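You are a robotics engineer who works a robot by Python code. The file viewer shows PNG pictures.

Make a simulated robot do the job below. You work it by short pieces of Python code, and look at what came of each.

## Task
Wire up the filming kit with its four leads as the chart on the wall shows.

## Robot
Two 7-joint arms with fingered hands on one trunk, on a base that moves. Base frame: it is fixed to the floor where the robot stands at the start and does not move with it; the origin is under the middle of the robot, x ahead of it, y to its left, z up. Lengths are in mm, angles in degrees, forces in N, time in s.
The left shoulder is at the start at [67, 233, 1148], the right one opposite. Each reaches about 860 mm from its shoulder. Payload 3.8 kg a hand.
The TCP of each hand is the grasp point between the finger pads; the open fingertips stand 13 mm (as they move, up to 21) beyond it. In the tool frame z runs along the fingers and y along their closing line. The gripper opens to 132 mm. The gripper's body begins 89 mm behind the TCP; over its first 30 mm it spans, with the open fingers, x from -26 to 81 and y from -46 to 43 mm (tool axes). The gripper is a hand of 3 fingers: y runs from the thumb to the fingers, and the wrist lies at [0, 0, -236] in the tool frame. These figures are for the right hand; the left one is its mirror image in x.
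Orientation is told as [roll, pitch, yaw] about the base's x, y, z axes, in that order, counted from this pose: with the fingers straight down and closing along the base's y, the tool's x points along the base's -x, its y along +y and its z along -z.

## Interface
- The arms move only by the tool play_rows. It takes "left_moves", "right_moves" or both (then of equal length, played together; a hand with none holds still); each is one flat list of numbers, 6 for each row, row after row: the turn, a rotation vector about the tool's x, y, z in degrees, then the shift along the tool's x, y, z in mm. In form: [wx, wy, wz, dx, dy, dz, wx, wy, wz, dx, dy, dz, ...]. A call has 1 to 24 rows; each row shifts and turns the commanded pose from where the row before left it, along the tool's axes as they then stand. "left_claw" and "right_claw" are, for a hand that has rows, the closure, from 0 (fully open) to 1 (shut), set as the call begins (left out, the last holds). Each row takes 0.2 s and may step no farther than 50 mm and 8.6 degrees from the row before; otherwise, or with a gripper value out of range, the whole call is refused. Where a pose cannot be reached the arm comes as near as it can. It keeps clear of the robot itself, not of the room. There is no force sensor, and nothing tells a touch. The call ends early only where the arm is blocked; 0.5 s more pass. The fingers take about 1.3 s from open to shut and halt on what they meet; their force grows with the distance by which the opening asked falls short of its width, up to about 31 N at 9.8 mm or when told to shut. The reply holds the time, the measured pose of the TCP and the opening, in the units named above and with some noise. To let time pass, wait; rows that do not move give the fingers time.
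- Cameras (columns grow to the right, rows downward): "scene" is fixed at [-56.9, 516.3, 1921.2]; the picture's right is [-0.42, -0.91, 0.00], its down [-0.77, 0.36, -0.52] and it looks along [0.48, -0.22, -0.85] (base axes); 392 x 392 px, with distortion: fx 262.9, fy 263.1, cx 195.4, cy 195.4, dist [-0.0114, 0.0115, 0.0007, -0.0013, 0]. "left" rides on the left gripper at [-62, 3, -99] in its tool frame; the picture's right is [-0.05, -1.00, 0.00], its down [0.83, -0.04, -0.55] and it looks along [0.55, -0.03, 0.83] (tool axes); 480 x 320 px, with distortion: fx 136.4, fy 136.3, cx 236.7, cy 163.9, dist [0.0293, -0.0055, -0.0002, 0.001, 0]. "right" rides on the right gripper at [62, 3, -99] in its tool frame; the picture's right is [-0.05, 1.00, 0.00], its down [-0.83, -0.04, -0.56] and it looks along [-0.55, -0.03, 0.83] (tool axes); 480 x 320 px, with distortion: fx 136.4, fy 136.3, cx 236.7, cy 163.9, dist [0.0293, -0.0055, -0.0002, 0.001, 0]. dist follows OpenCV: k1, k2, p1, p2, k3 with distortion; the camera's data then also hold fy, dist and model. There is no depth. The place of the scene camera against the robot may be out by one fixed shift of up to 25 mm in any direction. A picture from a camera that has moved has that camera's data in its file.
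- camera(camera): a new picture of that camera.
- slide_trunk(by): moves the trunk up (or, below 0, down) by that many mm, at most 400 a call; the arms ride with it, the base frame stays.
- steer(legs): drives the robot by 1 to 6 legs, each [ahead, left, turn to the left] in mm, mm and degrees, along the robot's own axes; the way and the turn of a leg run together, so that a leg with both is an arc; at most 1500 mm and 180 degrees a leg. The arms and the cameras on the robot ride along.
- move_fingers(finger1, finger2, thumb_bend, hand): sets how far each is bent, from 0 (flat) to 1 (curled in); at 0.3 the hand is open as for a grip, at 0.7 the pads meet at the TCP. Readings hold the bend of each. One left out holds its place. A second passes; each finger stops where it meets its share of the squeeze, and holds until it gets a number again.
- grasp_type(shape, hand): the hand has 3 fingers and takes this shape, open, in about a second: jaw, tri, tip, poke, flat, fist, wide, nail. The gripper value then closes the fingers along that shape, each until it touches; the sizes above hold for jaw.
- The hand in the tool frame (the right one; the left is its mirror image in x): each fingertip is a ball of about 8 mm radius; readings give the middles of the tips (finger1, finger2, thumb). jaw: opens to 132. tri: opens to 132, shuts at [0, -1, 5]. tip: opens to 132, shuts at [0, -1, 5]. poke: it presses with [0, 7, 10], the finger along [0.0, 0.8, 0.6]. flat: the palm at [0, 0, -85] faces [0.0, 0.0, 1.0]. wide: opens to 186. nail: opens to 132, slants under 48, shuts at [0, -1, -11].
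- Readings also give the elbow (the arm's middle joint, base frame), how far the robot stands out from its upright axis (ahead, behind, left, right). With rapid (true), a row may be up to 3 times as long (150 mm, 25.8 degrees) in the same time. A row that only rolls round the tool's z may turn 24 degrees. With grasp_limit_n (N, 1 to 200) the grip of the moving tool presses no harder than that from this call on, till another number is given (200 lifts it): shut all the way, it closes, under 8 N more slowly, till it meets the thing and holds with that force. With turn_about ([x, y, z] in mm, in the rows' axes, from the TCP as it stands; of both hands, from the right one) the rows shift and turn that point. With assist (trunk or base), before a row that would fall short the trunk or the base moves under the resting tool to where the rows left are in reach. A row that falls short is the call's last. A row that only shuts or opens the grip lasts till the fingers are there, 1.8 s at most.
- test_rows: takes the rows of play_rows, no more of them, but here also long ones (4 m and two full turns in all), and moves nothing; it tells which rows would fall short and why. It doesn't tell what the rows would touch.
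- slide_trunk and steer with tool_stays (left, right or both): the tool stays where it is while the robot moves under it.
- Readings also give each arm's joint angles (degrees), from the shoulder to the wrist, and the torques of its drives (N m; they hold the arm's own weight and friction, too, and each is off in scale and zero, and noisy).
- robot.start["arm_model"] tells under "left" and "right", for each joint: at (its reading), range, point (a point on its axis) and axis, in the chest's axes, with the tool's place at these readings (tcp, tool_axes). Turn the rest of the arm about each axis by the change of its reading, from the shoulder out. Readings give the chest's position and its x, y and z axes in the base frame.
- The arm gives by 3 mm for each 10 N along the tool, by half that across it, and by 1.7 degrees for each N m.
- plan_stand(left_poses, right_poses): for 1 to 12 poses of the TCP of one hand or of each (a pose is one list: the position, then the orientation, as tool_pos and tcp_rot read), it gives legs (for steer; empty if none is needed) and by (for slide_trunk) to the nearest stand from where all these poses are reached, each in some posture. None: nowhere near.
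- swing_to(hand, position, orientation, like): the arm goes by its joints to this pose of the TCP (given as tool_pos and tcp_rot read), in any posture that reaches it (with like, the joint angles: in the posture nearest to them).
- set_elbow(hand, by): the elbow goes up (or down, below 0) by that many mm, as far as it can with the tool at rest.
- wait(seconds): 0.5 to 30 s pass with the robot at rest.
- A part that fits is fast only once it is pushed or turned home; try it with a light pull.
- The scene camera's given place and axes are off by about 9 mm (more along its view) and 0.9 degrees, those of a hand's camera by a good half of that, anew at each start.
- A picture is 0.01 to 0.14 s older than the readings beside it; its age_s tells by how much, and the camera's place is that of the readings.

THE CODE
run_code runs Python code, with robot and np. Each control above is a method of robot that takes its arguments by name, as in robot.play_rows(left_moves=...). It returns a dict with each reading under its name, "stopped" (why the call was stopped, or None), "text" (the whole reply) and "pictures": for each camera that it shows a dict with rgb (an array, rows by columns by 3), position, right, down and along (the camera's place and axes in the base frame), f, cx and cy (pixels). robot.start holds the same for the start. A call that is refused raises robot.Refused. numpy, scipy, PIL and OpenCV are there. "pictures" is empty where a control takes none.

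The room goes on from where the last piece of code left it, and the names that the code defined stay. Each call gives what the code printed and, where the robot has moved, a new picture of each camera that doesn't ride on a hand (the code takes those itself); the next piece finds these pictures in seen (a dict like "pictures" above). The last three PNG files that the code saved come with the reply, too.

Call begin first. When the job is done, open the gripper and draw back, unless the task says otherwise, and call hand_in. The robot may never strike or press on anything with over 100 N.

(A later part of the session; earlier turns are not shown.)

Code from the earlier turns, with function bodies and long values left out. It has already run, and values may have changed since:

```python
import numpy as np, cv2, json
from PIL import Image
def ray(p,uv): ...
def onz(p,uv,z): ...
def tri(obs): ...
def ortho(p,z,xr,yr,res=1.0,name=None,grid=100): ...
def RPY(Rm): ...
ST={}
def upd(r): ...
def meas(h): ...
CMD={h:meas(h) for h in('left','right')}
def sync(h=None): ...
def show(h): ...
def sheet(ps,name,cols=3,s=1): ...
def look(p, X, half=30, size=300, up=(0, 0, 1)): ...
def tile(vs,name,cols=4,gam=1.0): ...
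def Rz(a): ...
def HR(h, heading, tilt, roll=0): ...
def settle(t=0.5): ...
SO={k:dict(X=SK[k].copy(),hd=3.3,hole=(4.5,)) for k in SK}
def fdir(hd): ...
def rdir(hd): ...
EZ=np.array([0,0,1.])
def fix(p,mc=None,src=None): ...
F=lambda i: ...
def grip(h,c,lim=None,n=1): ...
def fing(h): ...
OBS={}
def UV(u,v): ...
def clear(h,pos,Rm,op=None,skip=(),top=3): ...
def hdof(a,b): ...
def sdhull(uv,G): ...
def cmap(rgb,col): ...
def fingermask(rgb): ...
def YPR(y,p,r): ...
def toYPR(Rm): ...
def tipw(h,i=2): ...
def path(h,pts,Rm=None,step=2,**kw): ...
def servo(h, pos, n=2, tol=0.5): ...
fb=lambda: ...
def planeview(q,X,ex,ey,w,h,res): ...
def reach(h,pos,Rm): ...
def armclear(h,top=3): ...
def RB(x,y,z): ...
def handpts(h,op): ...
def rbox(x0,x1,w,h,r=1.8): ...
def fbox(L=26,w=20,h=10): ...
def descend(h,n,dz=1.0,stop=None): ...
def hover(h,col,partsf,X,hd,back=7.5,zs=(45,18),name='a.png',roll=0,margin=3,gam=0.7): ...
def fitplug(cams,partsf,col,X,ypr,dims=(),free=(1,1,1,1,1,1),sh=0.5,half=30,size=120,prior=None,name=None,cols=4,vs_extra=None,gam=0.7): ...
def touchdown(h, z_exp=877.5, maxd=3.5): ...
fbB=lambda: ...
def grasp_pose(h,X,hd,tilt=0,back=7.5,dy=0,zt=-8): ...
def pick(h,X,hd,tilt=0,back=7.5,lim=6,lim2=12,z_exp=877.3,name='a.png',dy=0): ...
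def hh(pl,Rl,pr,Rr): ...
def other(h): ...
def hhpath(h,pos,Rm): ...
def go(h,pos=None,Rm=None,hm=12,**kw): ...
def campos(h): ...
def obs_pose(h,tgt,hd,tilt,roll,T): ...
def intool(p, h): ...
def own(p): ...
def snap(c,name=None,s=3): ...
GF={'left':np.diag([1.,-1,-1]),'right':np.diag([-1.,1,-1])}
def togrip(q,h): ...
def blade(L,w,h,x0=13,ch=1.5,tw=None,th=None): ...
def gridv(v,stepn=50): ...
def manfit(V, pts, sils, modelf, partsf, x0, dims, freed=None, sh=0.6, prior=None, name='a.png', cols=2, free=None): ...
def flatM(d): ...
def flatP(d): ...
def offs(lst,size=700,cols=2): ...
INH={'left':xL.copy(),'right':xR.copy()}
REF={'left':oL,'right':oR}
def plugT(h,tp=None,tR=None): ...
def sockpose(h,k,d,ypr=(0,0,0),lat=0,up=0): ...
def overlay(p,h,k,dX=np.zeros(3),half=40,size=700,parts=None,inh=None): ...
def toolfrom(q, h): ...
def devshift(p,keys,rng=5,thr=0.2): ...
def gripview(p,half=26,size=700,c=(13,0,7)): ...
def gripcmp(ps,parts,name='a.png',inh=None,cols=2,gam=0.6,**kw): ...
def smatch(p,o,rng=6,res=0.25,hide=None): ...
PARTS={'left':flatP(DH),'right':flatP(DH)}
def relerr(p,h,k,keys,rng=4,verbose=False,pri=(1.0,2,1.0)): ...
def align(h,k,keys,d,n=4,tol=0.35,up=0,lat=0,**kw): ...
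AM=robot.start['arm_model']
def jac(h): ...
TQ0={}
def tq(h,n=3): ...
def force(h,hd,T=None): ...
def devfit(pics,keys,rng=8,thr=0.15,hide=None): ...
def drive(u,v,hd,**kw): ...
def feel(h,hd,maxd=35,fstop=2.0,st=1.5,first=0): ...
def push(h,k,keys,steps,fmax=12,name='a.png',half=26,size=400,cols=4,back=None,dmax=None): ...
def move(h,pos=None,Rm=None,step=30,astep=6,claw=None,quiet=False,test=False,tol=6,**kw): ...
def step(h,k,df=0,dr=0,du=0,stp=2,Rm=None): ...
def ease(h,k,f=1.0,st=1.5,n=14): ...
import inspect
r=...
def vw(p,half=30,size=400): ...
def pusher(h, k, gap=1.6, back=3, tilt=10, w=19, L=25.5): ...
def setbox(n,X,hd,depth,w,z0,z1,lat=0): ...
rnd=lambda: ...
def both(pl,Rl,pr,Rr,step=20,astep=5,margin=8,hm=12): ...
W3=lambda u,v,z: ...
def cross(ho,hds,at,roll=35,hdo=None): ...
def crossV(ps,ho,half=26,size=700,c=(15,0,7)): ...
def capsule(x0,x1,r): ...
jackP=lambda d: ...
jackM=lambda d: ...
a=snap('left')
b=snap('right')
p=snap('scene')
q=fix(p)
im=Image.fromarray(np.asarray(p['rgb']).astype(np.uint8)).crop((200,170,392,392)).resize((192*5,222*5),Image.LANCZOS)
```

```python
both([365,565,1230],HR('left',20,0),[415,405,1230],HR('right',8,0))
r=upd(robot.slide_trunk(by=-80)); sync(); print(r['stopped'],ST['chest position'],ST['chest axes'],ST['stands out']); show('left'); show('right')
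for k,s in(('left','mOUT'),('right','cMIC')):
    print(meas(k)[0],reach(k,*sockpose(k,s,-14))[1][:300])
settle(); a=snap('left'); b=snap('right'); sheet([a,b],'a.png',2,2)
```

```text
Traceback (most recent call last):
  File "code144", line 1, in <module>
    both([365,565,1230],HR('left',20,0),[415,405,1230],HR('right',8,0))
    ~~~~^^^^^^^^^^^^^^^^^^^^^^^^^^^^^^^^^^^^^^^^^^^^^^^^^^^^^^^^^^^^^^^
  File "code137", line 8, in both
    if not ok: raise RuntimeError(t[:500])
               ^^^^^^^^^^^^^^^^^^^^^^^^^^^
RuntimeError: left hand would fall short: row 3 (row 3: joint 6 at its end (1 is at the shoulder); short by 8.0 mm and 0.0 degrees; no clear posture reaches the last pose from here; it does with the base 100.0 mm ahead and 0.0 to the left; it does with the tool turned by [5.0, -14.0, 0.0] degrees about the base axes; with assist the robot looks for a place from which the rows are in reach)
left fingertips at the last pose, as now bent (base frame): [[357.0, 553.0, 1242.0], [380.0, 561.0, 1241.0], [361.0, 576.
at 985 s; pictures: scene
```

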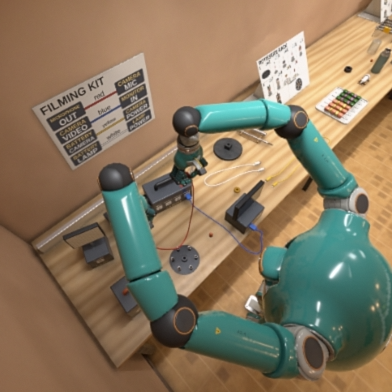

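```python
both([355,555,1190],HR('left',20,5),[415,395,1190],HR('right',8,5))
r=upd(robot.slide_trunk(by=-80)); sync(); print(r['stopped'],ST['chest position'],ST['chest axes'],ST['stands out']); show('left'); show('right')
for k,s in(('left','mOUT'),('right','cMIC')):
    print(meas(k)[0],reach(k,*sockpose(k,s,-14))[1][:300])
settle(); a=snap('left'); b=snap('right'); sheet([a,b],'a.png',2,2)
```

```text
None [2.8, 105.0, 1076.6] [[0.7275, 0.5216, -0.4458], [-0.5827, 0.8127, 0.0], [0.3623, 0.2597, 0.8951]] [625.0, 280.0, 413.0, 304.0]
left pos [ 354.8  554.9 1110.7] rpy [  -0.2    5.  -160.2] err [0. 0. 0.] [0. 0. 0.] open 5.2 j [128.2, 52.4, -58.0, 66.8, 94.4, -115.2, -59.4] elb [78.6, 570.9, 1194.8]
right pos [ 414.2  395.4 1112. ] rpy [ 0.3 -4.9  8.1] err [0. 0. 0.] [0. 0. 0.] open 3.5 j [135.6, 33.1, -61.3, 62.3, 96.3, -114.9, -0.1] elb [416.3, 124.6, 1215.2]
[ 354.8  554.9 1110.7] every row is in reach
left fingertips at the last pose, as now bent (base frame): [[456.0, 560.0, 928.0], [479.0, 566.0, 927.0], [462.0, 582.0, 929.0]]
[ 414.2  395.4 1112. ] every row is in reach
right fingertips at the last pose, as now bent (base frame): [[487.0, 440.0, 928.0], [511.0, 444.0, 927.0], [502.0, 422.0, 929.0]]
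at 989 s; pictures: scene, a.png
```

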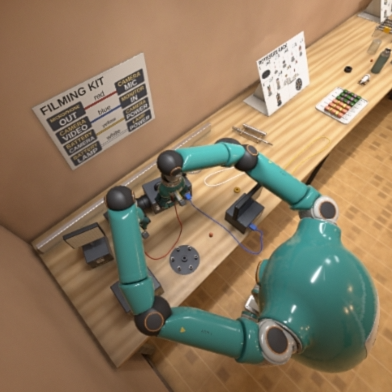

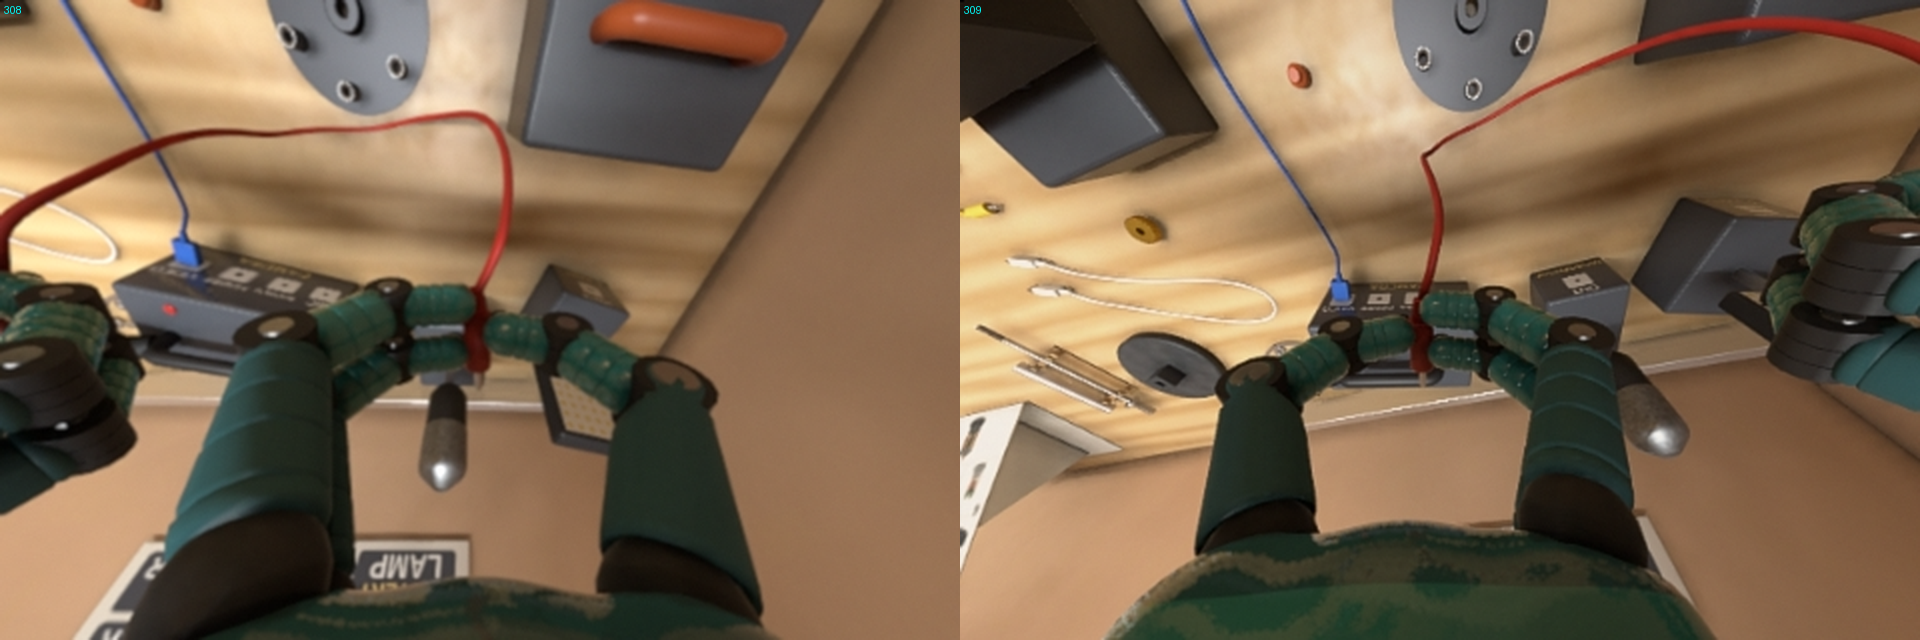

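```python
print(armclear('left'),armclear('right'))
both([385,560,1070],HR('left',20,0),[440,410,1060],HR('right',8,0)); print(armclear('left'),armclear('right'),ST['right_elbow'],ST['chest position'])
```

```text
[(133, 'wallL'), (163, 'bathandle'), (169, 'bat')] [(31, 'screen'), (135, 'mon'), (193, 'bench')]
[(150, 'bathandle'), (164, 'bat'), (164, 'wallL')] [(26, 'screen'), (131, 'mon'), (189, 'bench')] [413.5, 127.6, 1206.0] [4.4, 105.6, 1074.4]
at 990 s; pictures: scene
```

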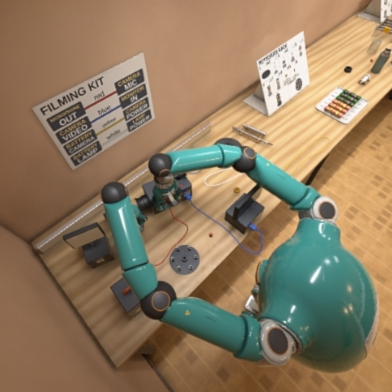

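```python
h='left'; k='mOUT'; SO[k]['hd']=20.3; ps=[]
for d,lat,up in((45,0,50),(35,15,15),(35,-15,15),(20,0,0)):
    P,Rm=sockpose(h,k,d,lat=lat,up=up); go(h,P,Rm,step=12,quiet=True,margin=5); settle(); ps.append(snap(h))
print(armclear('left'),armclear('right'))
for p in ps:
    q=fix(p); tp,tR=toolfrom(q,h); Rp=tR@GF[h]@YPR(*INH[h][3:]); c=tp+tR@GF[h]@INH[h][:3]
    print(smatch(q,SO[k],8,hide=[c+W@Rp.T for W in PARTS[h]]))
tile([overlay(p,h,k,parts=PARTS[h],half=45,size=600) for p in ps],'a.png',2)
```

```text
[(36, 'michead'), (58, 'bathandle'), (61, 'lamppanel')] [(29, 'screen'), (136, 'mon'), (195, 'bench')]
(array([238.9 , 190.35]), 0.03965550661087036, 0.3534924845269673, (np.float64(-0.9907976295799017), np.float64(0.7540355529636145)))
(array([251.29, 205.12]), 0.048129916191101074, 0.0020041261420571765, (np.float64(-0.0829191654920578), np.float64(0.6530315652489662)))
(array([225.65, 206.21]), 0.03419053554534912, 0.0, (np.float64(-0.802593357861042), np.float64(-0.3469843193888664)))
(array([238.93, 208.47]), 0.040288448333740234, 0.0, (np.float64(-0.9059373661875725), np.float64(-0.4946760069578886)))
at 998 s; pictures: scene, a.png
```

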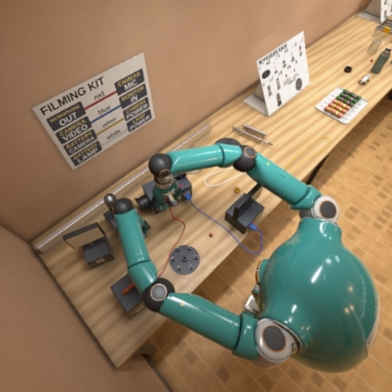

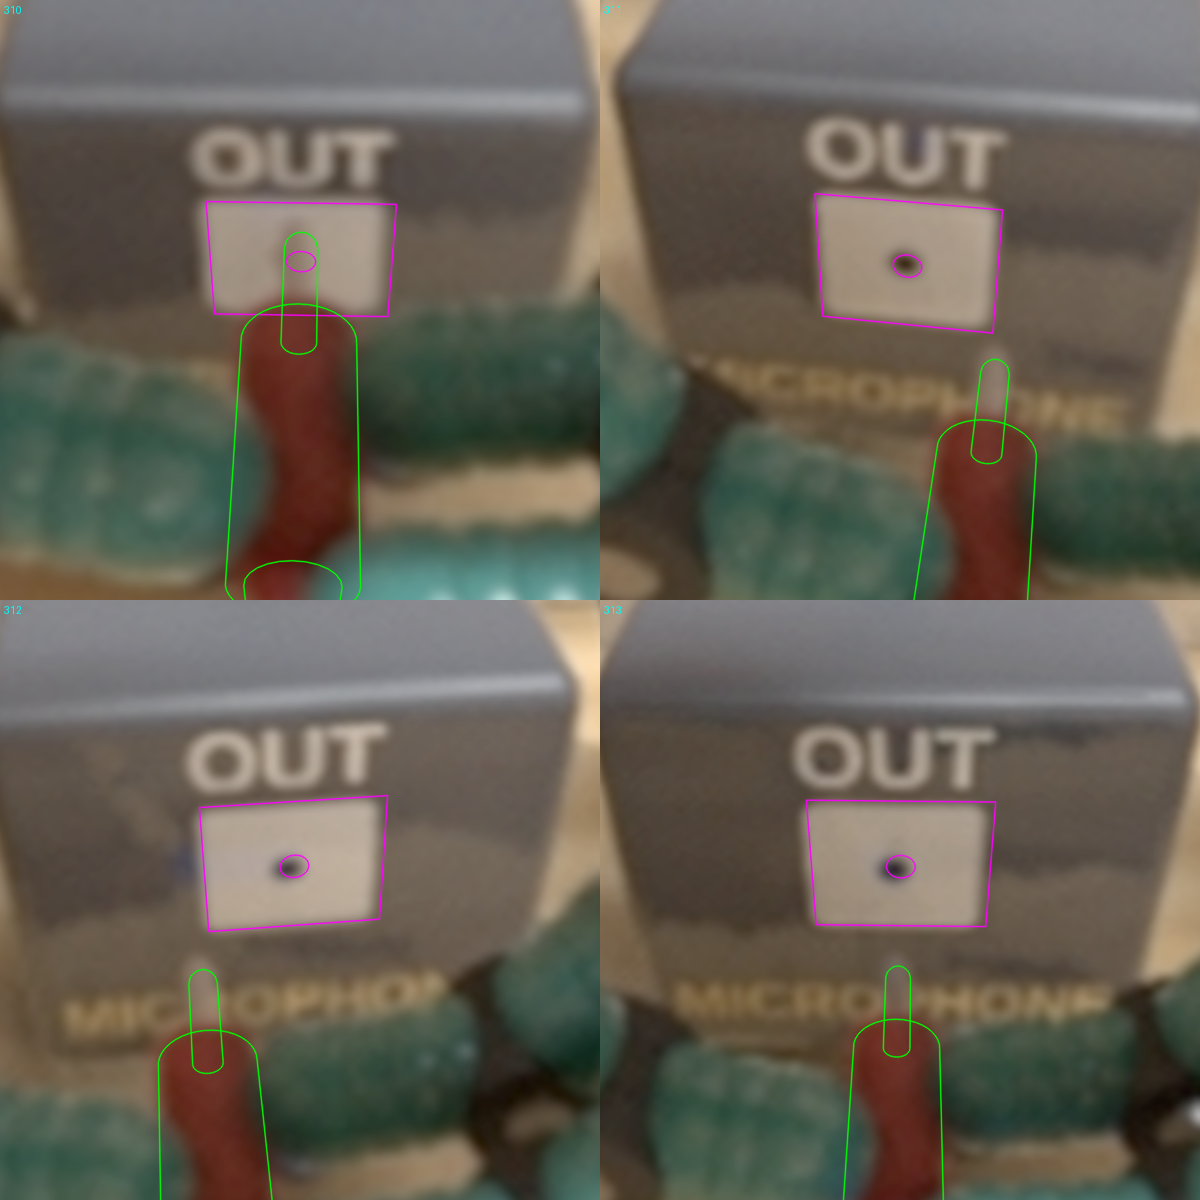

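```python
Xh,e=tri([(F(308),(443/2,466/2)),(F(309),((1667-960)/2,433/2)),(F(305),(453/2,413/2)),(F(306),((1634-960)/2,370/2))]); print(Xh,e,(Xh-SO[k]['X'])@fdir(20.3),(Xh-SO[k]['X'])@rdir(20.3))
q=F(308); print('r',np.linalg.norm(onz(q,(419/2,466/2),Xh[2])-onz(q,(467/2,466/2),Xh[2]))/2, 24/2/136.4*((Xh-q['position'])@q['along']))
b=snap('right','b.png',2)
gripcmp([REF['left'],ps[1],ps[3]],PARTS['left'],'a.png',cols=3,size=520)
```

```text
[ 525.13  598.76 1094.89] [2.5529467385011277, 2.087783477435932, 0.23858557356407714, 1.9179232162240694] 47.200702174803794 -4.0053182870851884
r 20.23779337748974 20.72996070652652
at 998 s; pictures: b.png, a.png
```

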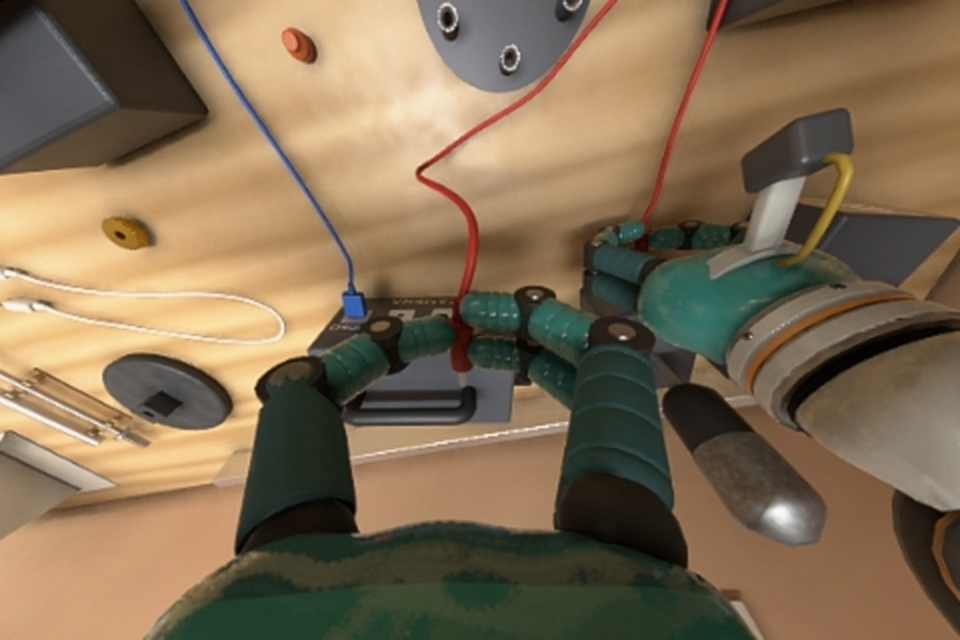

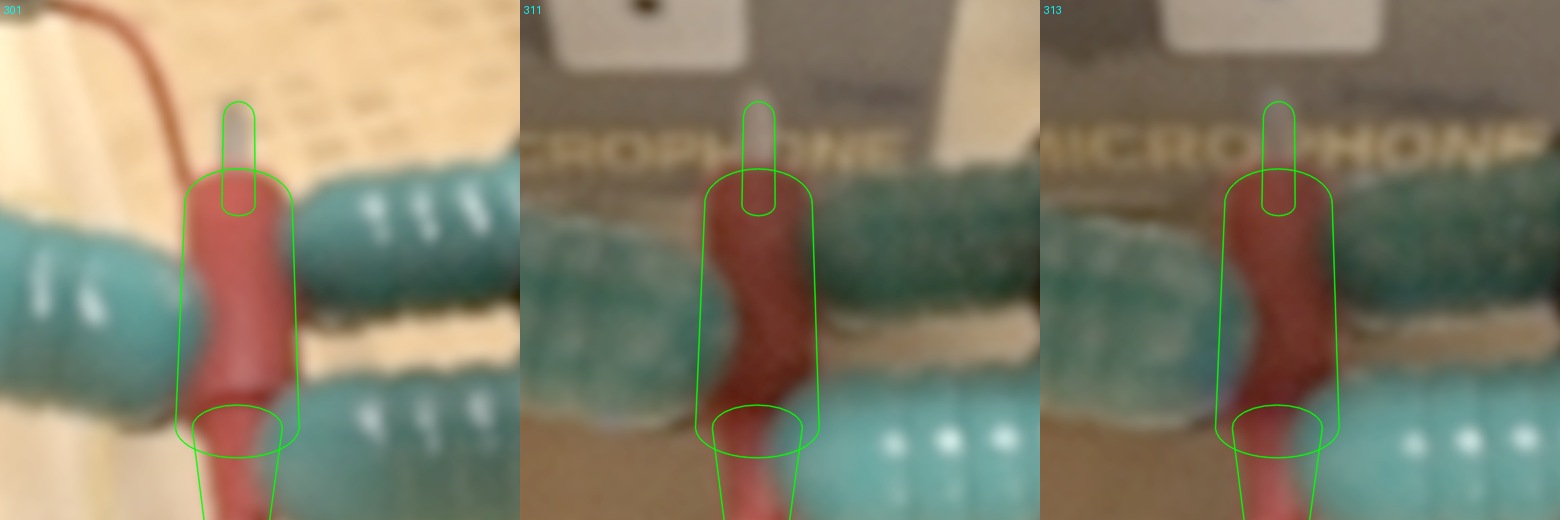

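```python
q=fix(b); tp,tR=b['poses']['left']; ax=-tR[:,2]
for uv in((640,300),(660,335),(690,352),(725,368),(727,350),(745,392),(785,425),(805,432),(840,465),(890,492),(950,510),(800,290),(870,281),(940,303),(700,255)):
    o,v=ray(q,np.array(uv)/2); n=np.cross(v,ax); n/=np.linalg.norm(n); dist=(o-tp)@n
    A=np.c_[ax,-v,n]; s=np.linalg.solve(A,o-tp); P=o+v*s[1]
    print(uv,'r %.1f height %.0f'%(abs(dist),s[0]),'fwd %.1f'%((P-tp-ax*s[0])@fdir(20.3)))
for uv in((663,405),(690,460),(730,510),(770,540),(825,510),(790,468),(750,425),(715,392)):
    o,v=ray(q,np.array(uv)/2); n=np.cross(v,EZ); n/=np.linalg.norm(n); s=np.linalg.solve(np.c_[EZ,-v,n],o-Xh); print(uv,'r %.1f z %.0f'%(s[2],Xh[2]+s[0]))
```

```text
(640, 300) r 31.8 height 70 fwd 18.5
(660, 335) r 38.0 height 108 fwd 20.9
(690, 352) r 32.8 height 128 fwd 18.9
(725, 368) r 26.8 height 145 fwd 16.2
(727, 350) r 20.1 height 137 fwd 12.8
(745, 392) r 28.5 height 160 fwd 17.0
(785, 425) r 27.3 height 179 fwd 16.5
(805, 432) r 24.4 height 183 fwd 15.1
(840, 465) r 24.8 height 196 fwd 15.3
(890, 492) r 20.9 height 206 fwd 13.3
(950, 510) r 14.3 height 214 fwd 9.5
(800, 290) r 18.0 height 133 fwd -14.4
(870, 281) r 30.5 height 149 fwd -25.7
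(940, 303) r 31.8 height 168 fwd -26.9
(700, 255) r 11.8 height 72 fwd -9.1
(663, 405) r 21.6 z 1013
(690, 460) r 28.2 z 1058
(730, 510) r 25.4 z 1091
(770, 540) r 17.3 z 1107
(825, 510) r -12.9 z 1100
(790, 468) r -14.7 z 1079
(750, 425) r -15.3 z 1050
(715, 392) r -13.9 z 1020
at 998 s; pictures: none, as the robot has not moved
```

```python
OBS['michead']={'c':np.r_[(SO[k]['X']+66*fdir(20.3))[:2],1037],'R':Rz(20.3),'h':np.array([21,24,81.])}  # set back 15: my hand model's wrist is 18 mm too fat
OBS['michead_true']={'c':np.r_[(SO[k]['X']+51*fdir(20.3))[:2],1000],'R':Rz(20.3),'h':np.array([21,24,45.])}
INH[h][2]+=0.25; INH[h][4]=-3.0
SO[k]['X'][2]=924.5
devfit(ps[1:],[k])
P,Rm=sockpose(h,k,9,ypr=(0,-1.5,0)); go(h,P,Rm,step=4,margin=2,quiet=True)
p,e,dX=align(h,k,[k],9)
p2,e,dX=align(h,k,[k],3.5)
tile([overlay(p,h,k,dX,parts=PARTS[h],half=22,size=700),overlay(p2,h,k,dX,parts=PARTS[h],half=22,size=700)],'a.png',2)
```

```text
[(311, 'mOUT'), (312, 'mOUT'), (313, 'mOUT')] rms px 0.29858221142033825 {'mOUT': array([483.18, 579.71, 924.19])} hd 20.3
pic 315 tip fwd/right/up [-9.1   0.78 -0.55] ang [ 0.22 -1.89 -0.14] dX(f,r,u) [ 0.66 -0.2   0.74] ['mOUT']
pic 316 tip fwd/right/up [-8.09  0.05  0.18] ang [ 0.22 -1.88 -0.14] dX(f,r,u) [ 0.26 -0.78  0.28] ['mOUT']
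pic 317 tip fwd/right/up [-8.07  0.09  0.15] ang [ 0.22 -1.88 -0.14] dX(f,r,u) [ 0.22 -0.77  0.25] ['mOUT']
pic 318 tip fwd/right/up [-4.02 -0.61  0.34] ang [ 0.21 -1.89 -0.13] dX(f,r,u) [0.09 0.1  0.09] ['mOUT']
pic 319 tip fwd/right/up [-4.21 -0.07 -0.18] ang [ 0.22 -1.89 -0.13] dX(f,r,u) [-0.14 -0.13 -0.14] ['mOUT']
at 1004 s; pictures: scene, a.png
```

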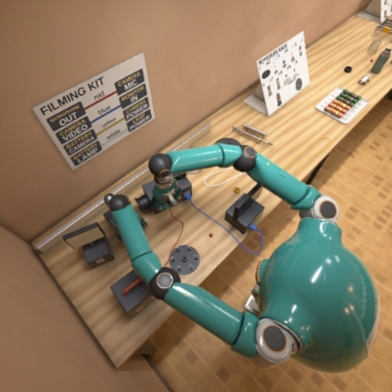

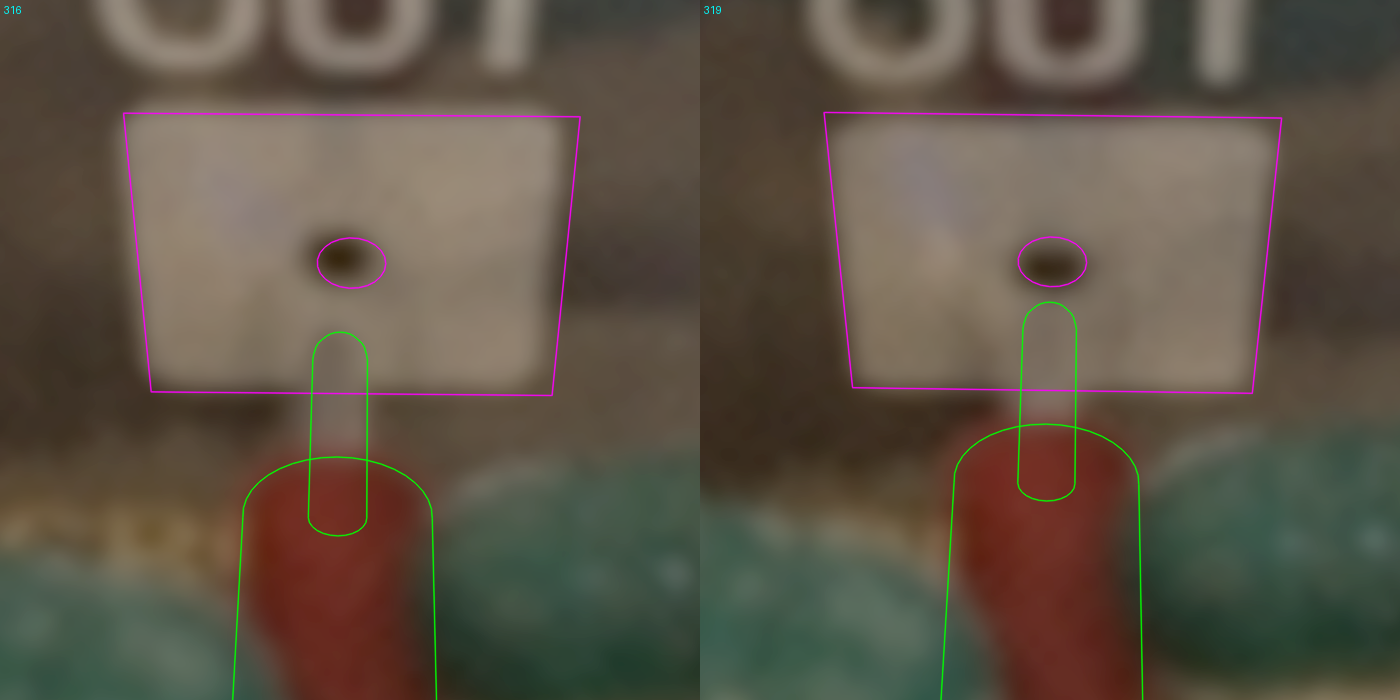

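```python
TQ0[h]=tq(h); X0m=SO[k]['X'].copy()
p=push(h,k,[k],[2]*8,fmax=5,dmax=11.5)
```

```text
pic 320 tip fwd/right/up [-2.52 -0.18 -0.12] ang [ 0.39 -1.89 -0.14] dX(f,r,u) [ 0.72 -1.28  0.01] ['mOUT']
    cmd-meas fwd 0.2 F [ 0.41 -0.09  0.33] back  open 5.2 sock [483.18 579.71 924.19]
pic 321 tip fwd/right/up [-1.29 -0.17 -0.29] ang [ 0.3  -1.89 -0.15] dX(f,r,u) [1.06 0.08 0.02] ['mOUT']
    cmd-meas fwd 0.1 F [-0.13 -0.05  0.19] back  open 5.2 sock [484.17 580.08 924.19]
pic 322 tip fwd/right/up [ 2.5   0.49 -1.91] ang [ 0.29 -1.89 -0.15] dX(f,r,u) [-1.22 -1.59 -0.02] ['mOUT']
    cmd-meas fwd -0.0 F [ 0.68 -0.31 -0.46] back  open 5.1 sock [483.03 579.66 924.19]
pic 323 tip fwd/right/up [ 2.97  0.4  -1.17] ang [ 0.1  -1.5  -0.03] dX(f,r,u) [ 0.2  -1.14  0.  ] ['mOUT']
    cmd-meas fwd 0.9 F [ 2.3  -0.85 -0.86] back  open 4.9 sock [483.03 579.66 924.19]
pic 324 tip fwd/right/up [ 3.27  0.28 -0.59] ang [ 0.21 -1.49 -0.02] dX(f,r,u) [ 1.21 -1.03  0.02] ['mOUT']
    cmd-meas fwd 2.4 F [ 4.59 -1.05 -0.24] back  open 4.9 sock [484.16 580.08 924.19]
pic 325 tip fwd/right/up [ 5.83  0.19 -0.56] ang [ 0.2  -1.49 -0.03] dX(f,r,u) [ 0.15 -1.58  0.  ] ['mOUT']
    cmd-meas fwd 1.0 F [ 4.97 -0.87 -0.34] back  open 4.9 sock [484.16 580.08 924.19]
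pic 326 tip fwd/right/up [ 7.19  0.13 -0.32] ang [ 0.22 -1.38 -0.29] dX(f,r,u) [-0.27 -0.96 -0.  ] ['mOUT']
    cmd-meas fwd 2.0 F [ 7.39 -0.99 -0.5 ] back  open 4.9 sock [484.16 580.08 924.19]
at 1009 s; pictures: scene, a.png
```

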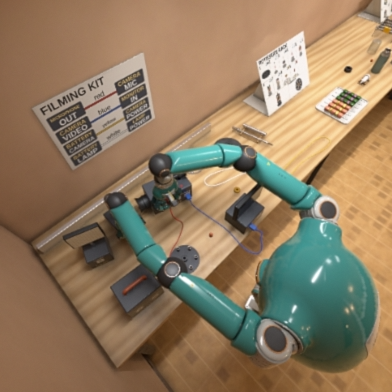

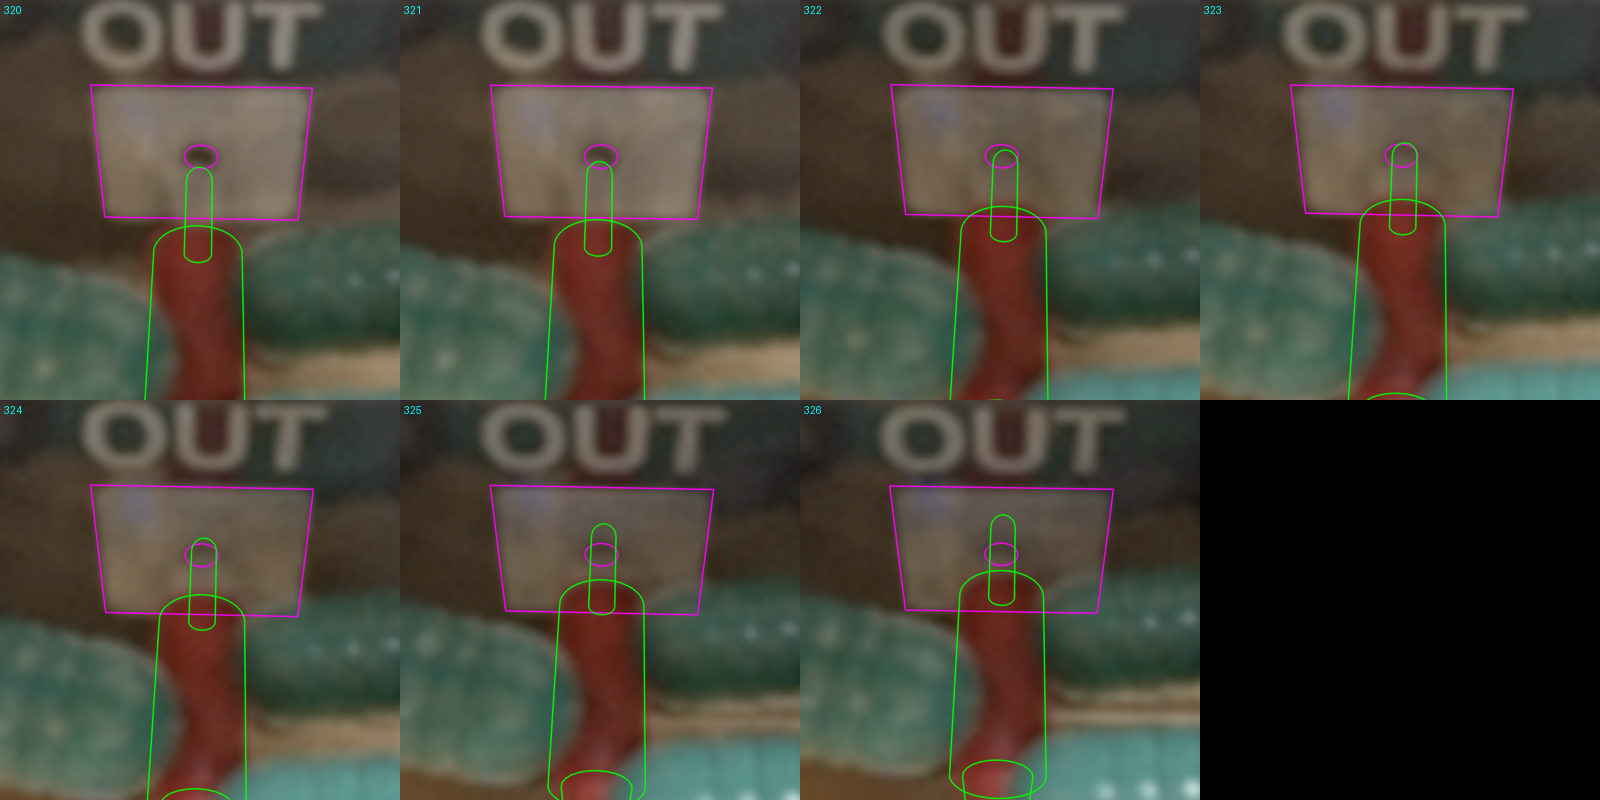

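```python
grip(h,1,lim=18); settle()
p=push(h,k,[k],[1.5]*8,fmax=13,dmax=13)
```

```text
pic 327 tip fwd/right/up [ 7.33 -0.19  0.65] ang [ 0.23 -1.28 -0.29] dX(f,r,u) [ 0.48 -0.28  0.01] ['mOUT']
    cmd-meas fwd 2.7 F [10.93 -0.09 -0.43] back  open 3.2 sock [484.16 580.08 924.19]
pic 328 tip fwd/right/up [ 8.45 -0.27  0.46] ang [ 0.23 -1.29 -0.3 ] dX(f,r,u) [ 1.06 -0.97  0.02] ['mOUT']
    cmd-meas fwd 2.2 F [11.31 -0.27 -1.32] back  open 3.2 sock [485.16 580.45 924.19]
pic 329 tip fwd/right/up [ 8.46 -0.25  1.17] ang [ 0.32 -1.37 -0.3 ] dX(f,r,u) [ 1.63 -0.69  0.03] ['mOUT']
    cmd-meas fwd 2.4 F [11.09  0.26 -0.91] back  open 3.2 sock [486.69 581.02 924.19]
pic 330 tip fwd/right/up [ 8.41 -0.26  1.07] ang [ 0.22 -1.38 -0.3 ] dX(f,r,u) [ 0.07 -0.73  0.  ] ['mOUT']
    cmd-meas fwd 3.8 F [10.74 -0.58 -4.03] back  open 3.2 sock [486.69 581.02 924.19]
pic 331 tip fwd/right/up [ 8.25 -0.18  1.  ] ang [ 0.22 -1.38 -0.3 ] dX(f,r,u) [ 0.22 -0.78  0.  ] ['mOUT']
    cmd-meas fwd 5.3 F [10.46 -0.24 -2.49] back  open 3.2 sock [486.69 581.02 924.19]
pic 332 tip fwd/right/up [ 8.2  -0.18  1.  ] ang [ 0.22 -1.38 -0.3 ] dX(f,r,u) [ 0.27 -0.78  0.  ] ['mOUT']
    cmd-meas fwd 6.8 F [10.44 -0.23 -2.58] back  open 3.2 sock [486.69 581.02 924.19]
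pic 333 tip fwd/right/up [ 8.62 -0.1   0.88] ang [ 0.32 -1.39 -0.21] dX(f,r,u) [-0.87 -0.56 -0.01] ['mOUT']
    cmd-meas fwd 9.7 F [10.37  0.35 -1.23] back  open 3.0 sock [486.69 581.02 924.19]
no plate
pic 334 tip fwd/right/up [ 7.68 -1.02  0.5 ] ang [ 0.21 -1.4  -0.21] dX(f,r,u) [0. 0. 0.] []
    cmd-meas fwd 11.1 F [12.36 -0.41 -2.44] back  open 3.1 sock [486.69 581.02 924.19]
at 1013 s; pictures: scene, a.png
```

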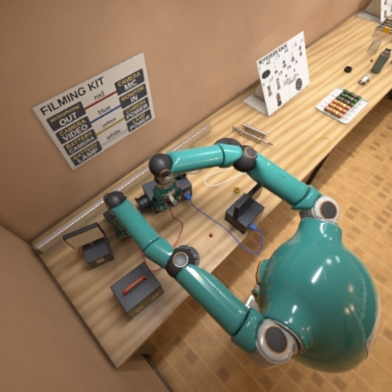

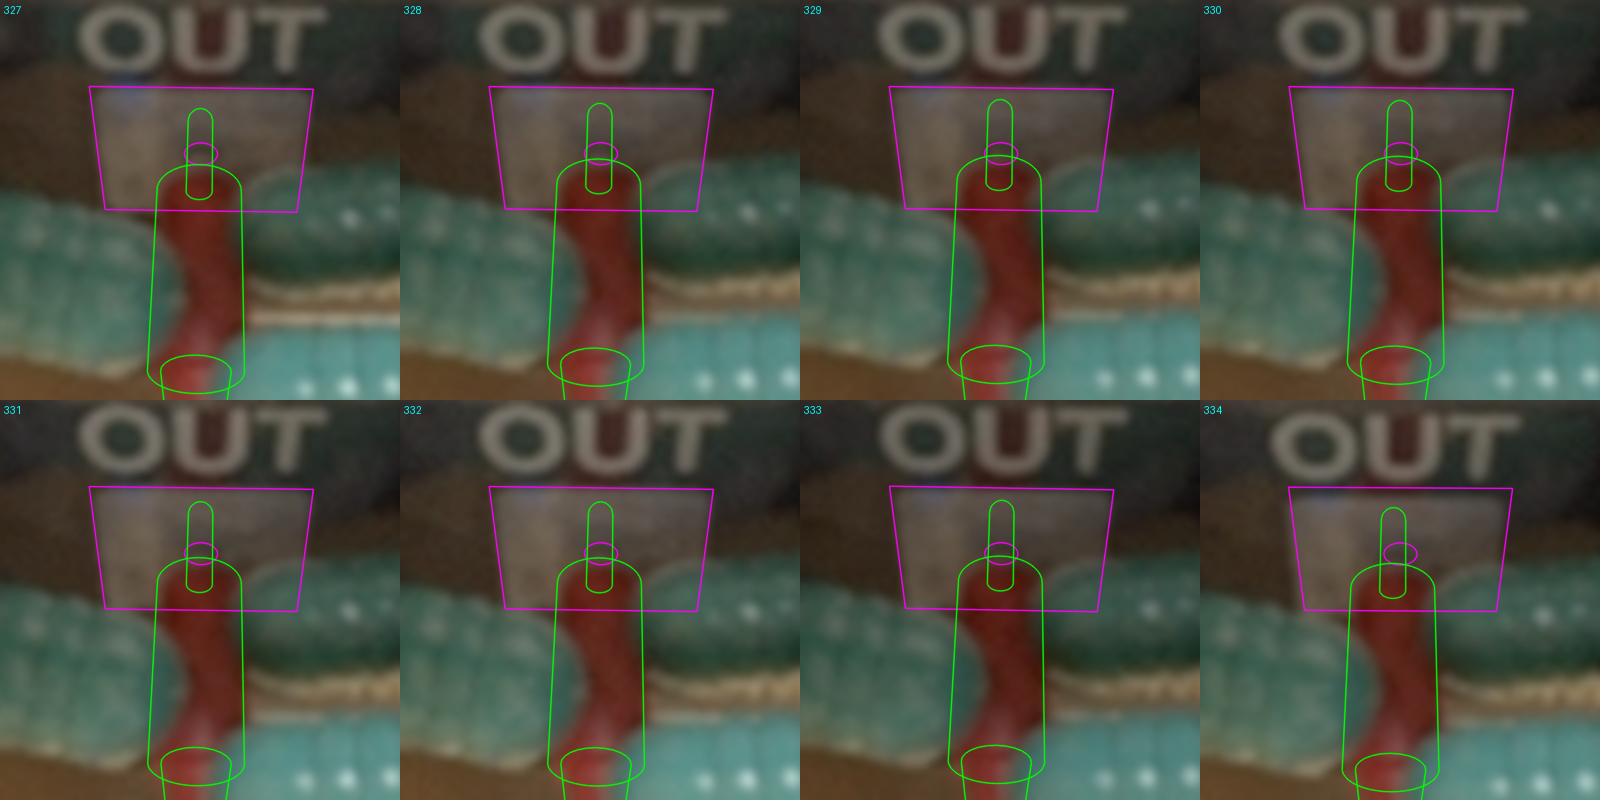

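```python
show(h); print([x for x in ST if 'reach' in x])
sync(h); ease(h,k,1.0,1.5)
a=snap(h); grip(h,0.84); settle(); fing(h); b=snap(h)
move(h,CMD[h][0]-6*fdir(20.3)+[0,0,30],step=5,quiet=True); settle(); c=snap(h)
go(h,CMD[h][0]-30*fdir(20.3)+[0,0,40],quiet=True,margin=0)
tile([look(fix(p),SO[k]['X']-15*fdir(20.3),36,520) for p in(a,b,c)],'a.png',3,gam=0.6)
```

```text
left pos [462.4 571.1 916.5] rpy [   0.3   -1.6 -162.6] err [-10.54  -3.56   1.2 ] [-0.24  0.03  0.21] open 3.1 j [122.3, 20.7, -76.2, 12.0, 92.8, -97.0, -90.5] elb [199.3, 454.5, 1121.4]
['left hand out of reach, approached as far as the arm can']
ease [(8.4, -24.4), (4.9, -24.5), (-3.1, -24.9)]
left nail open 20.9 bend [0.69, 0.69, 0.52] tips [[-12.3, 18.9, -10.9], [12.6, 19.0, -10.2], [0.3, -19.7, -12.4]]
SHORT
left pos [429.2 560.1 983.6] rpy [   0.1   -1.3 -162.6] err [ 4.78  3.05 -2.9 ] [ 0.28 -0.23 -0.01] open 20.9 j [127.6, 38.7, -81.7, 44.7, 102.8, -99.8, -73.8] elb [142.9, 527.1, 1168.6]
Traceback (most recent call last):
  File "code153", line 5, in <module>
    go(h,CMD[h][0]-30*fdir(20.3)+[0,0,40],quiet=True,margin=0)
    ~~^^^^^^^^^^^^^^^^^^^^^^^^^^^^^^^^^^^^^^^^^^^^^^^^^^^^^^^^
  File "code69", line 17, in go
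    return _go(h,pos,Rm,**kw)
  File "code36", line 33, in go
    if not move(h,pos,Rm,**kw): raise RuntimeError('stopped')
                                ^^^^^^^^^^^^^^^^^^^^^^^^^^^^^
RuntimeError: stopped
at 1019 s; pictures: scene
```

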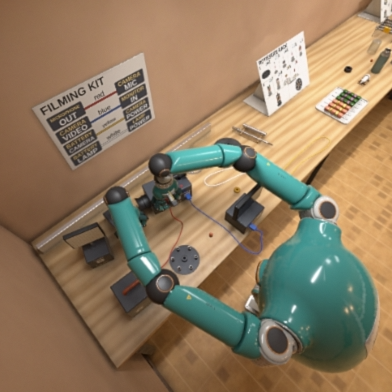

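```python
sync(h); settle(); d=snap(h)
tile([look(fix(p),SO[k]['X']-15*fdir(20.3),36,400) for p in(a,b,c,d)],'a.png',4,gam=0.6)
go(h,[380,570,1080],HR(h,20,0),margin=0)
print(armclear('left'),armclear('right'))
P,Rm=sockpose('right','cMIC',-16)
print(robot.plan_stand(right_poses=[[*map(float,P),*map(float,RPY(Rm))]])['text'])
print(AM['right'])
```

```text
left pos [ 380.   569.2 1080.7] rpy [   0.2    0.1 -159.8] err [ 0.  -0.8  0.7] [-0.15 -0.16  0.2 ] open 20.9 j [134.2, 48.0, -77.2, 53.1, 103.9, -108.6, -68.3] elb [99.1, 549.6, 1222.1]
[(160, 'wallL'), (172, 'bathandle'), (187, 'bat')] [(28, 'screen'), (134, 'mon'), (193, 'bench')]
legs: [[150.0, 75.0, 0.0]]
by: 0.0
{'at': [112.88, 68.16, -42.98, 121.55, 124.06, -112.82, -0.16], 'range': [[-66.0, 170.0], [-23.0, 147.0], [-147.0, 147.0], [2.0, 144.0], [-164.0, 164.0], [-115.0, 115.0], [-172.0, 172.0]], 'point': [[20.0, -173.9, 0.0], [38.8, -234.5, 27.1], [94.9, -299.3, 71.9], [231.9, -430.7, 197.6], [237.3, -349.4, 255.1], [210.9, -162.9, 329.2], [229.8, -162.9, 277.5]], 'axis': [[0.0, -0.9553, 0.2955], [0.3888, -0.2723, -0.8802], [0.5802, -0.6698, 0.4634], [-0.7886, -0.3198, 0.5252], [-0.1301, 0.9216, 0.3658], [0.9395, -0.0032, 0.3425], [0.3425, 0.0004, -0.9395]], 'slides': [False, False, False, False, False, False, False], 'tcp': [291.9, -162.8, 107.1], 'tool_axes': [[-0.9395, 0.0004, -0.3425], [0.0003, 1.0, 0.0005], [0.3425, 0.0004, -0.9395]]}
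at 1021 s; pictures: scene, a.png
```

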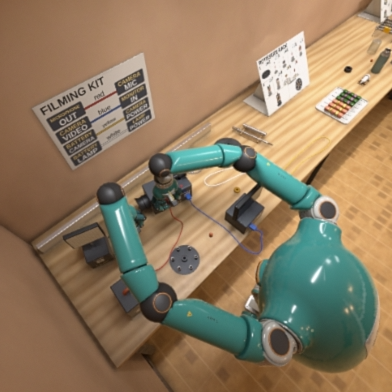

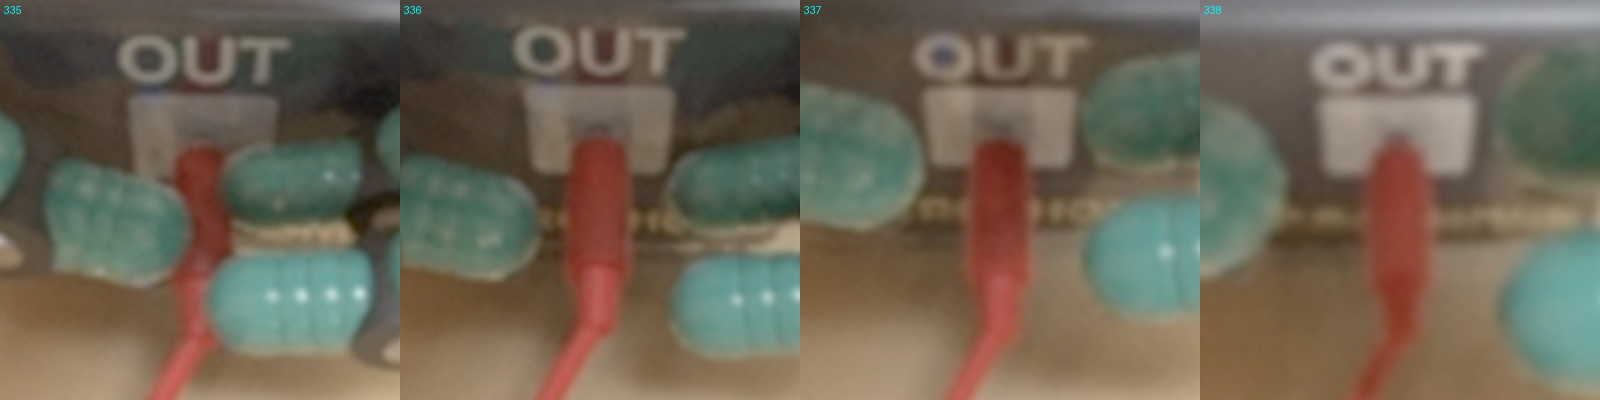

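```python
go('left',[400,560,1080],HR('left',20,0),quiet=True)
r=upd(robot.slide_trunk(by=60,tool_stays='both')); sync(); print(r['stopped'],ST['chest position'],armclear('left'),armclear('right'))
drive(0,160,25,tool_stays='both'); show('left'); show('right'); print(ST['stands out'])
```

```text
None [-16.0, 91.1, 1143.6] [(187, 'michead'), (191, 'lamppanel'), (195, 'wallL')] [(84, 'screen'), (198, 'mon'), (206, 'michead')]
drive None [-52.5 152.4  25. ] uv [  2.79 161.17] arms (104, 'wallL') (89, 'screen')
left pos [ 400.   559.2 1081.8] rpy [   0.1    0.  -159.9] err [0. 0. 0.] [0. 0. 0.] open 20.9 j [117.9, 52.3, -78.0, 66.4, 104.5, -100.1, -53.9] elb [112.6, 614.7, 1257.9]
right pos [ 440.5  409.7 1058.2] rpy [-0.4 -0.2  7.7] err [0. 0. 0.] [0. 0. 0.] open 3.5 j [121.0, 25.7, -74.8, 54.7, 101.6, -99.2, -16.6] elb [367.2, 125.2, 1242.8]
[637.0, 280.0, 418.0, 300.0]
at 1027 s; pictures: scene
```

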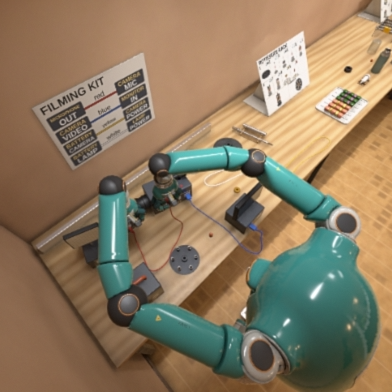

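```python
both([440,530,1120],HR('left',20,0),[440,370,1050],HR('right',8,0))
r=upd(robot.set_elbow(hand='left',by=40)); print(r['stopped'],ST['left_elbow'],armclear('left'),ST['left_joint angles'])
drive(55,205,14,tool_stays='both'); show('left'); show('right'); print(ST['stands out'],ST['chest position'])
```

```text
None [140.4, 543.7, 1309.3] [(180, 'wallL'), (206, 'michead'), (228, 'lamppanel')] [130.7, 40.0, -101.7, 47.4, 122.6, -95.7, -63.1]
drive None [-20.4 211.6  14. ] uv [ 53.2  205.82] arms (91, 'wallL') (86, 'screen')
left pos [ 440.4  529.3 1118.5] rpy [  -0.1   -0.1 -160.1] err [0. 0. 0.] [0. 0. 0.] open 20.9 j [139.4, 62.2, -107.4, 82.7, 124.2, -88.9, -42.4] elb [163.1, 646.4, 1346.6]
right pos [ 440.3  368.9 1051.2] rpy [0.  0.1 7.9] err [0. 0. 0.] [0. 0. 0.] open 3.5 j [118.8, 30.8, -71.9, 77.0, 103.1, -97.3, -10.7] elb [398.8, 75.2, 1243.4]
[575.0, 280.0, 457.0, 312.0] [-6.0, 214.6, 1145.9]
at 1034 s; pictures: scene
```

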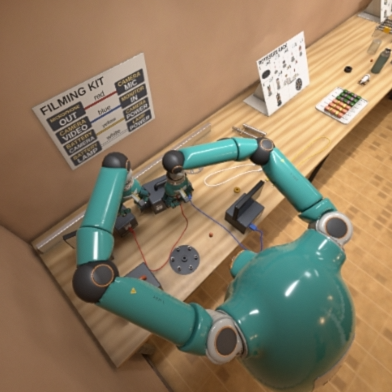

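```python
upd(robot.grasp_type(shape='jaw',hand='left')); grip('left',0.97); fing('left')
gripcmp([REF['right'],snap('right')],PARTS['right'],'a.png',size=600)
hc=SO['cMIC']['hd']
Ph=np.array([553,442,982+13.]); Rh=HR('left',hc+180,0)
for roll in(30,-30):
    P,Rm=sockpose('right','cMIC',-13,ypr=(0,-1,roll)); print(roll,P,P-236*Rm[:,2],clear('right',P,Rm),hh(Ph,Rh,P,Rm))
print(clear('left',Ph,Rh,top=4), reach('left',np.array([470,480,1160.]),HR('left',100,0))[1][:200])
```

```text
left jaw open 2.5 bend [0.69, 0.69, 0.69] tips [[-12.6, 8.5, 5.5], [12.4, 9.1, 5.0], [0.7, -11.2, 4.3]]
30 [497.06 436.86 918.96] [ 517.4   320.47 1123.25] [(-0.1, 'cam'), (7.8, 'camhandle'), (10.5, 'lens')] 2.0211579182697648
-30 [497.76 430.12 917.21] [ 494.7   548.24 1121.5 ] [(-3.1, 'michead'), (1.9, 'cam'), (7.6, 'lens')] -11.349469494342252
[(-9.3, 'camhandle'), (0.0, 'cam'), (12.2, 'lens'), (73.9, 'michead_true')] every row is in reach
left fingertips at the last pose, as now bent (base frame): [[481.0, 470.0, 1155.0], [476.0, 493.0, 1155.0], [459.0, 478.0, 1156.0]]
at 1040 s; pictures: scene, a.png
```

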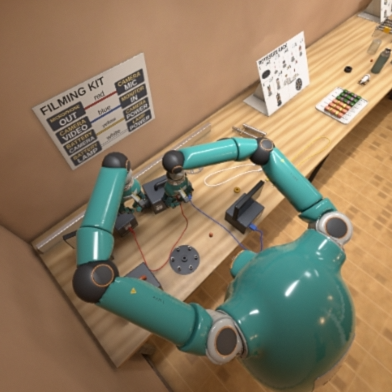

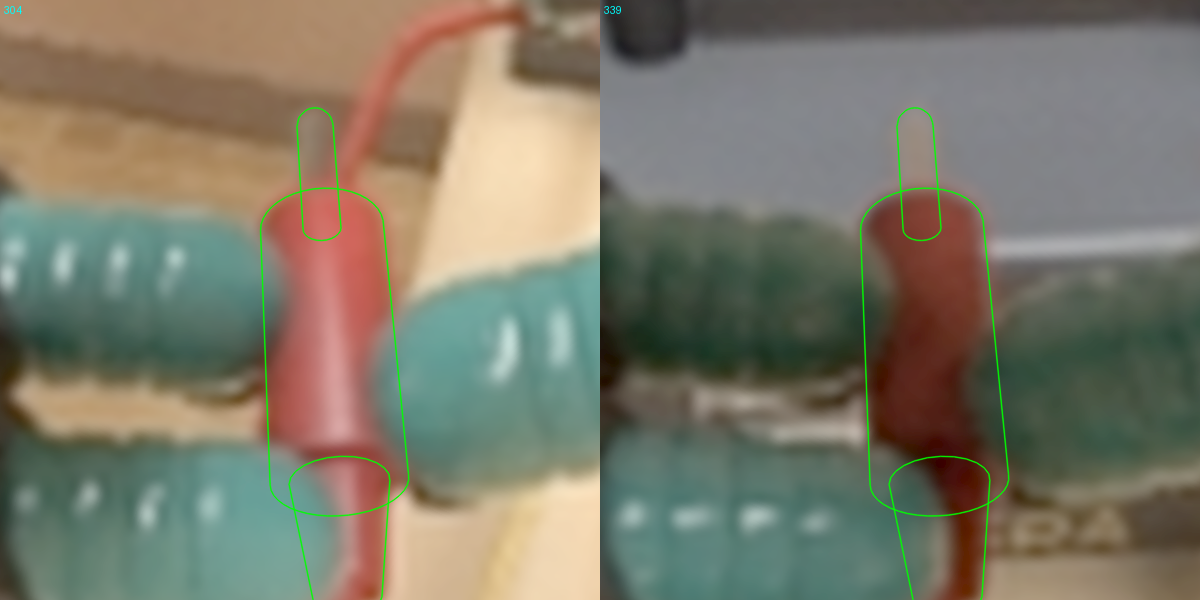

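```python
exec(inspect.getsource(handpts).replace("cap((0,0,-150),(0,0,-236),48,4)","cap((0,0,-150),(0,0,-195),33,4); cap((0,0,-225),(0,0,-236),48,2)").replace("for y in(-20,0,20): cap((0,y,-110),(0,y,-140),28,2)","for y in(-18,0,18): cap((0,y,-108),(0,y,-130),28,2)"))
OBS['michead']={'c':np.r_[(SO['mOUT']['X']+51*fdir(20.3))[:2],1036],'R':Rz(20.3),'h':np.array([22,23,80.])}; OBS.pop('michead_true')
go('left',[500,500,1170],HR('left',100,0),quiet=True); go('left',[540,470,1150],HR('left',186,0),quiet=True); settle(); a=snap('left'); b=snap('right')
print(armclear('left'))
I=[ortho(fix(p),980,(490,660),(290,500),res=0.3,grid=20) for p in(a,b)]
tile([np.asarray(i) for i in I],'a.png',2,gam=0.7)
```

```text
Traceback (most recent call last):
  File "code158", line 3, in <module>
    go('left',[500,500,1170],HR('left',100,0),quiet=True); go('left',[540,470,1150],HR('left',186,0),quiet=True); settle(); a=snap('left'); b=snap('right')
    ~~^^^^^^^^^^^^^^^^^^^^^^^^^^^^^^^^^^^^^^^^^^^^^^^^^^^
  File "code69", line 16, in go
    if d<hm: raise RuntimeError('hands too near %.1f'%d)
             ^^^^^^^^^^^^^^^^^^^^^^^^^^^^^^^^^^^^^^^^^^^
RuntimeError: hands too near 10.1
at 1040 s; pictures: none, as the robot has not moved
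```

```python
go('right',[440,380,1020],HR('right',8,0,30),quiet=True); print(armclear('right'))
go('left',[490,530,1170],HR('left',100,0),quiet=True); go('left',[540,470,1150],HR('left',186,0),quiet=True); settle(); a=snap('left'); b=snap('right')
print(armclear('left'))
I=[ortho(fix(p),980,(490,660),(290,500),res=0.3,grid=20) for p in(a,b)]
tile([np.asarray(i) for i in I],'a.png',2,gam=0.7)
```

```text
[(41, 'screen'), (163, 'mon'), (176, 'camhandle')]
[(210, 'wallL'), (211, 'bathandle'), (213, 'wallB')]
at 1049 s; pictures: scene, a.png
```

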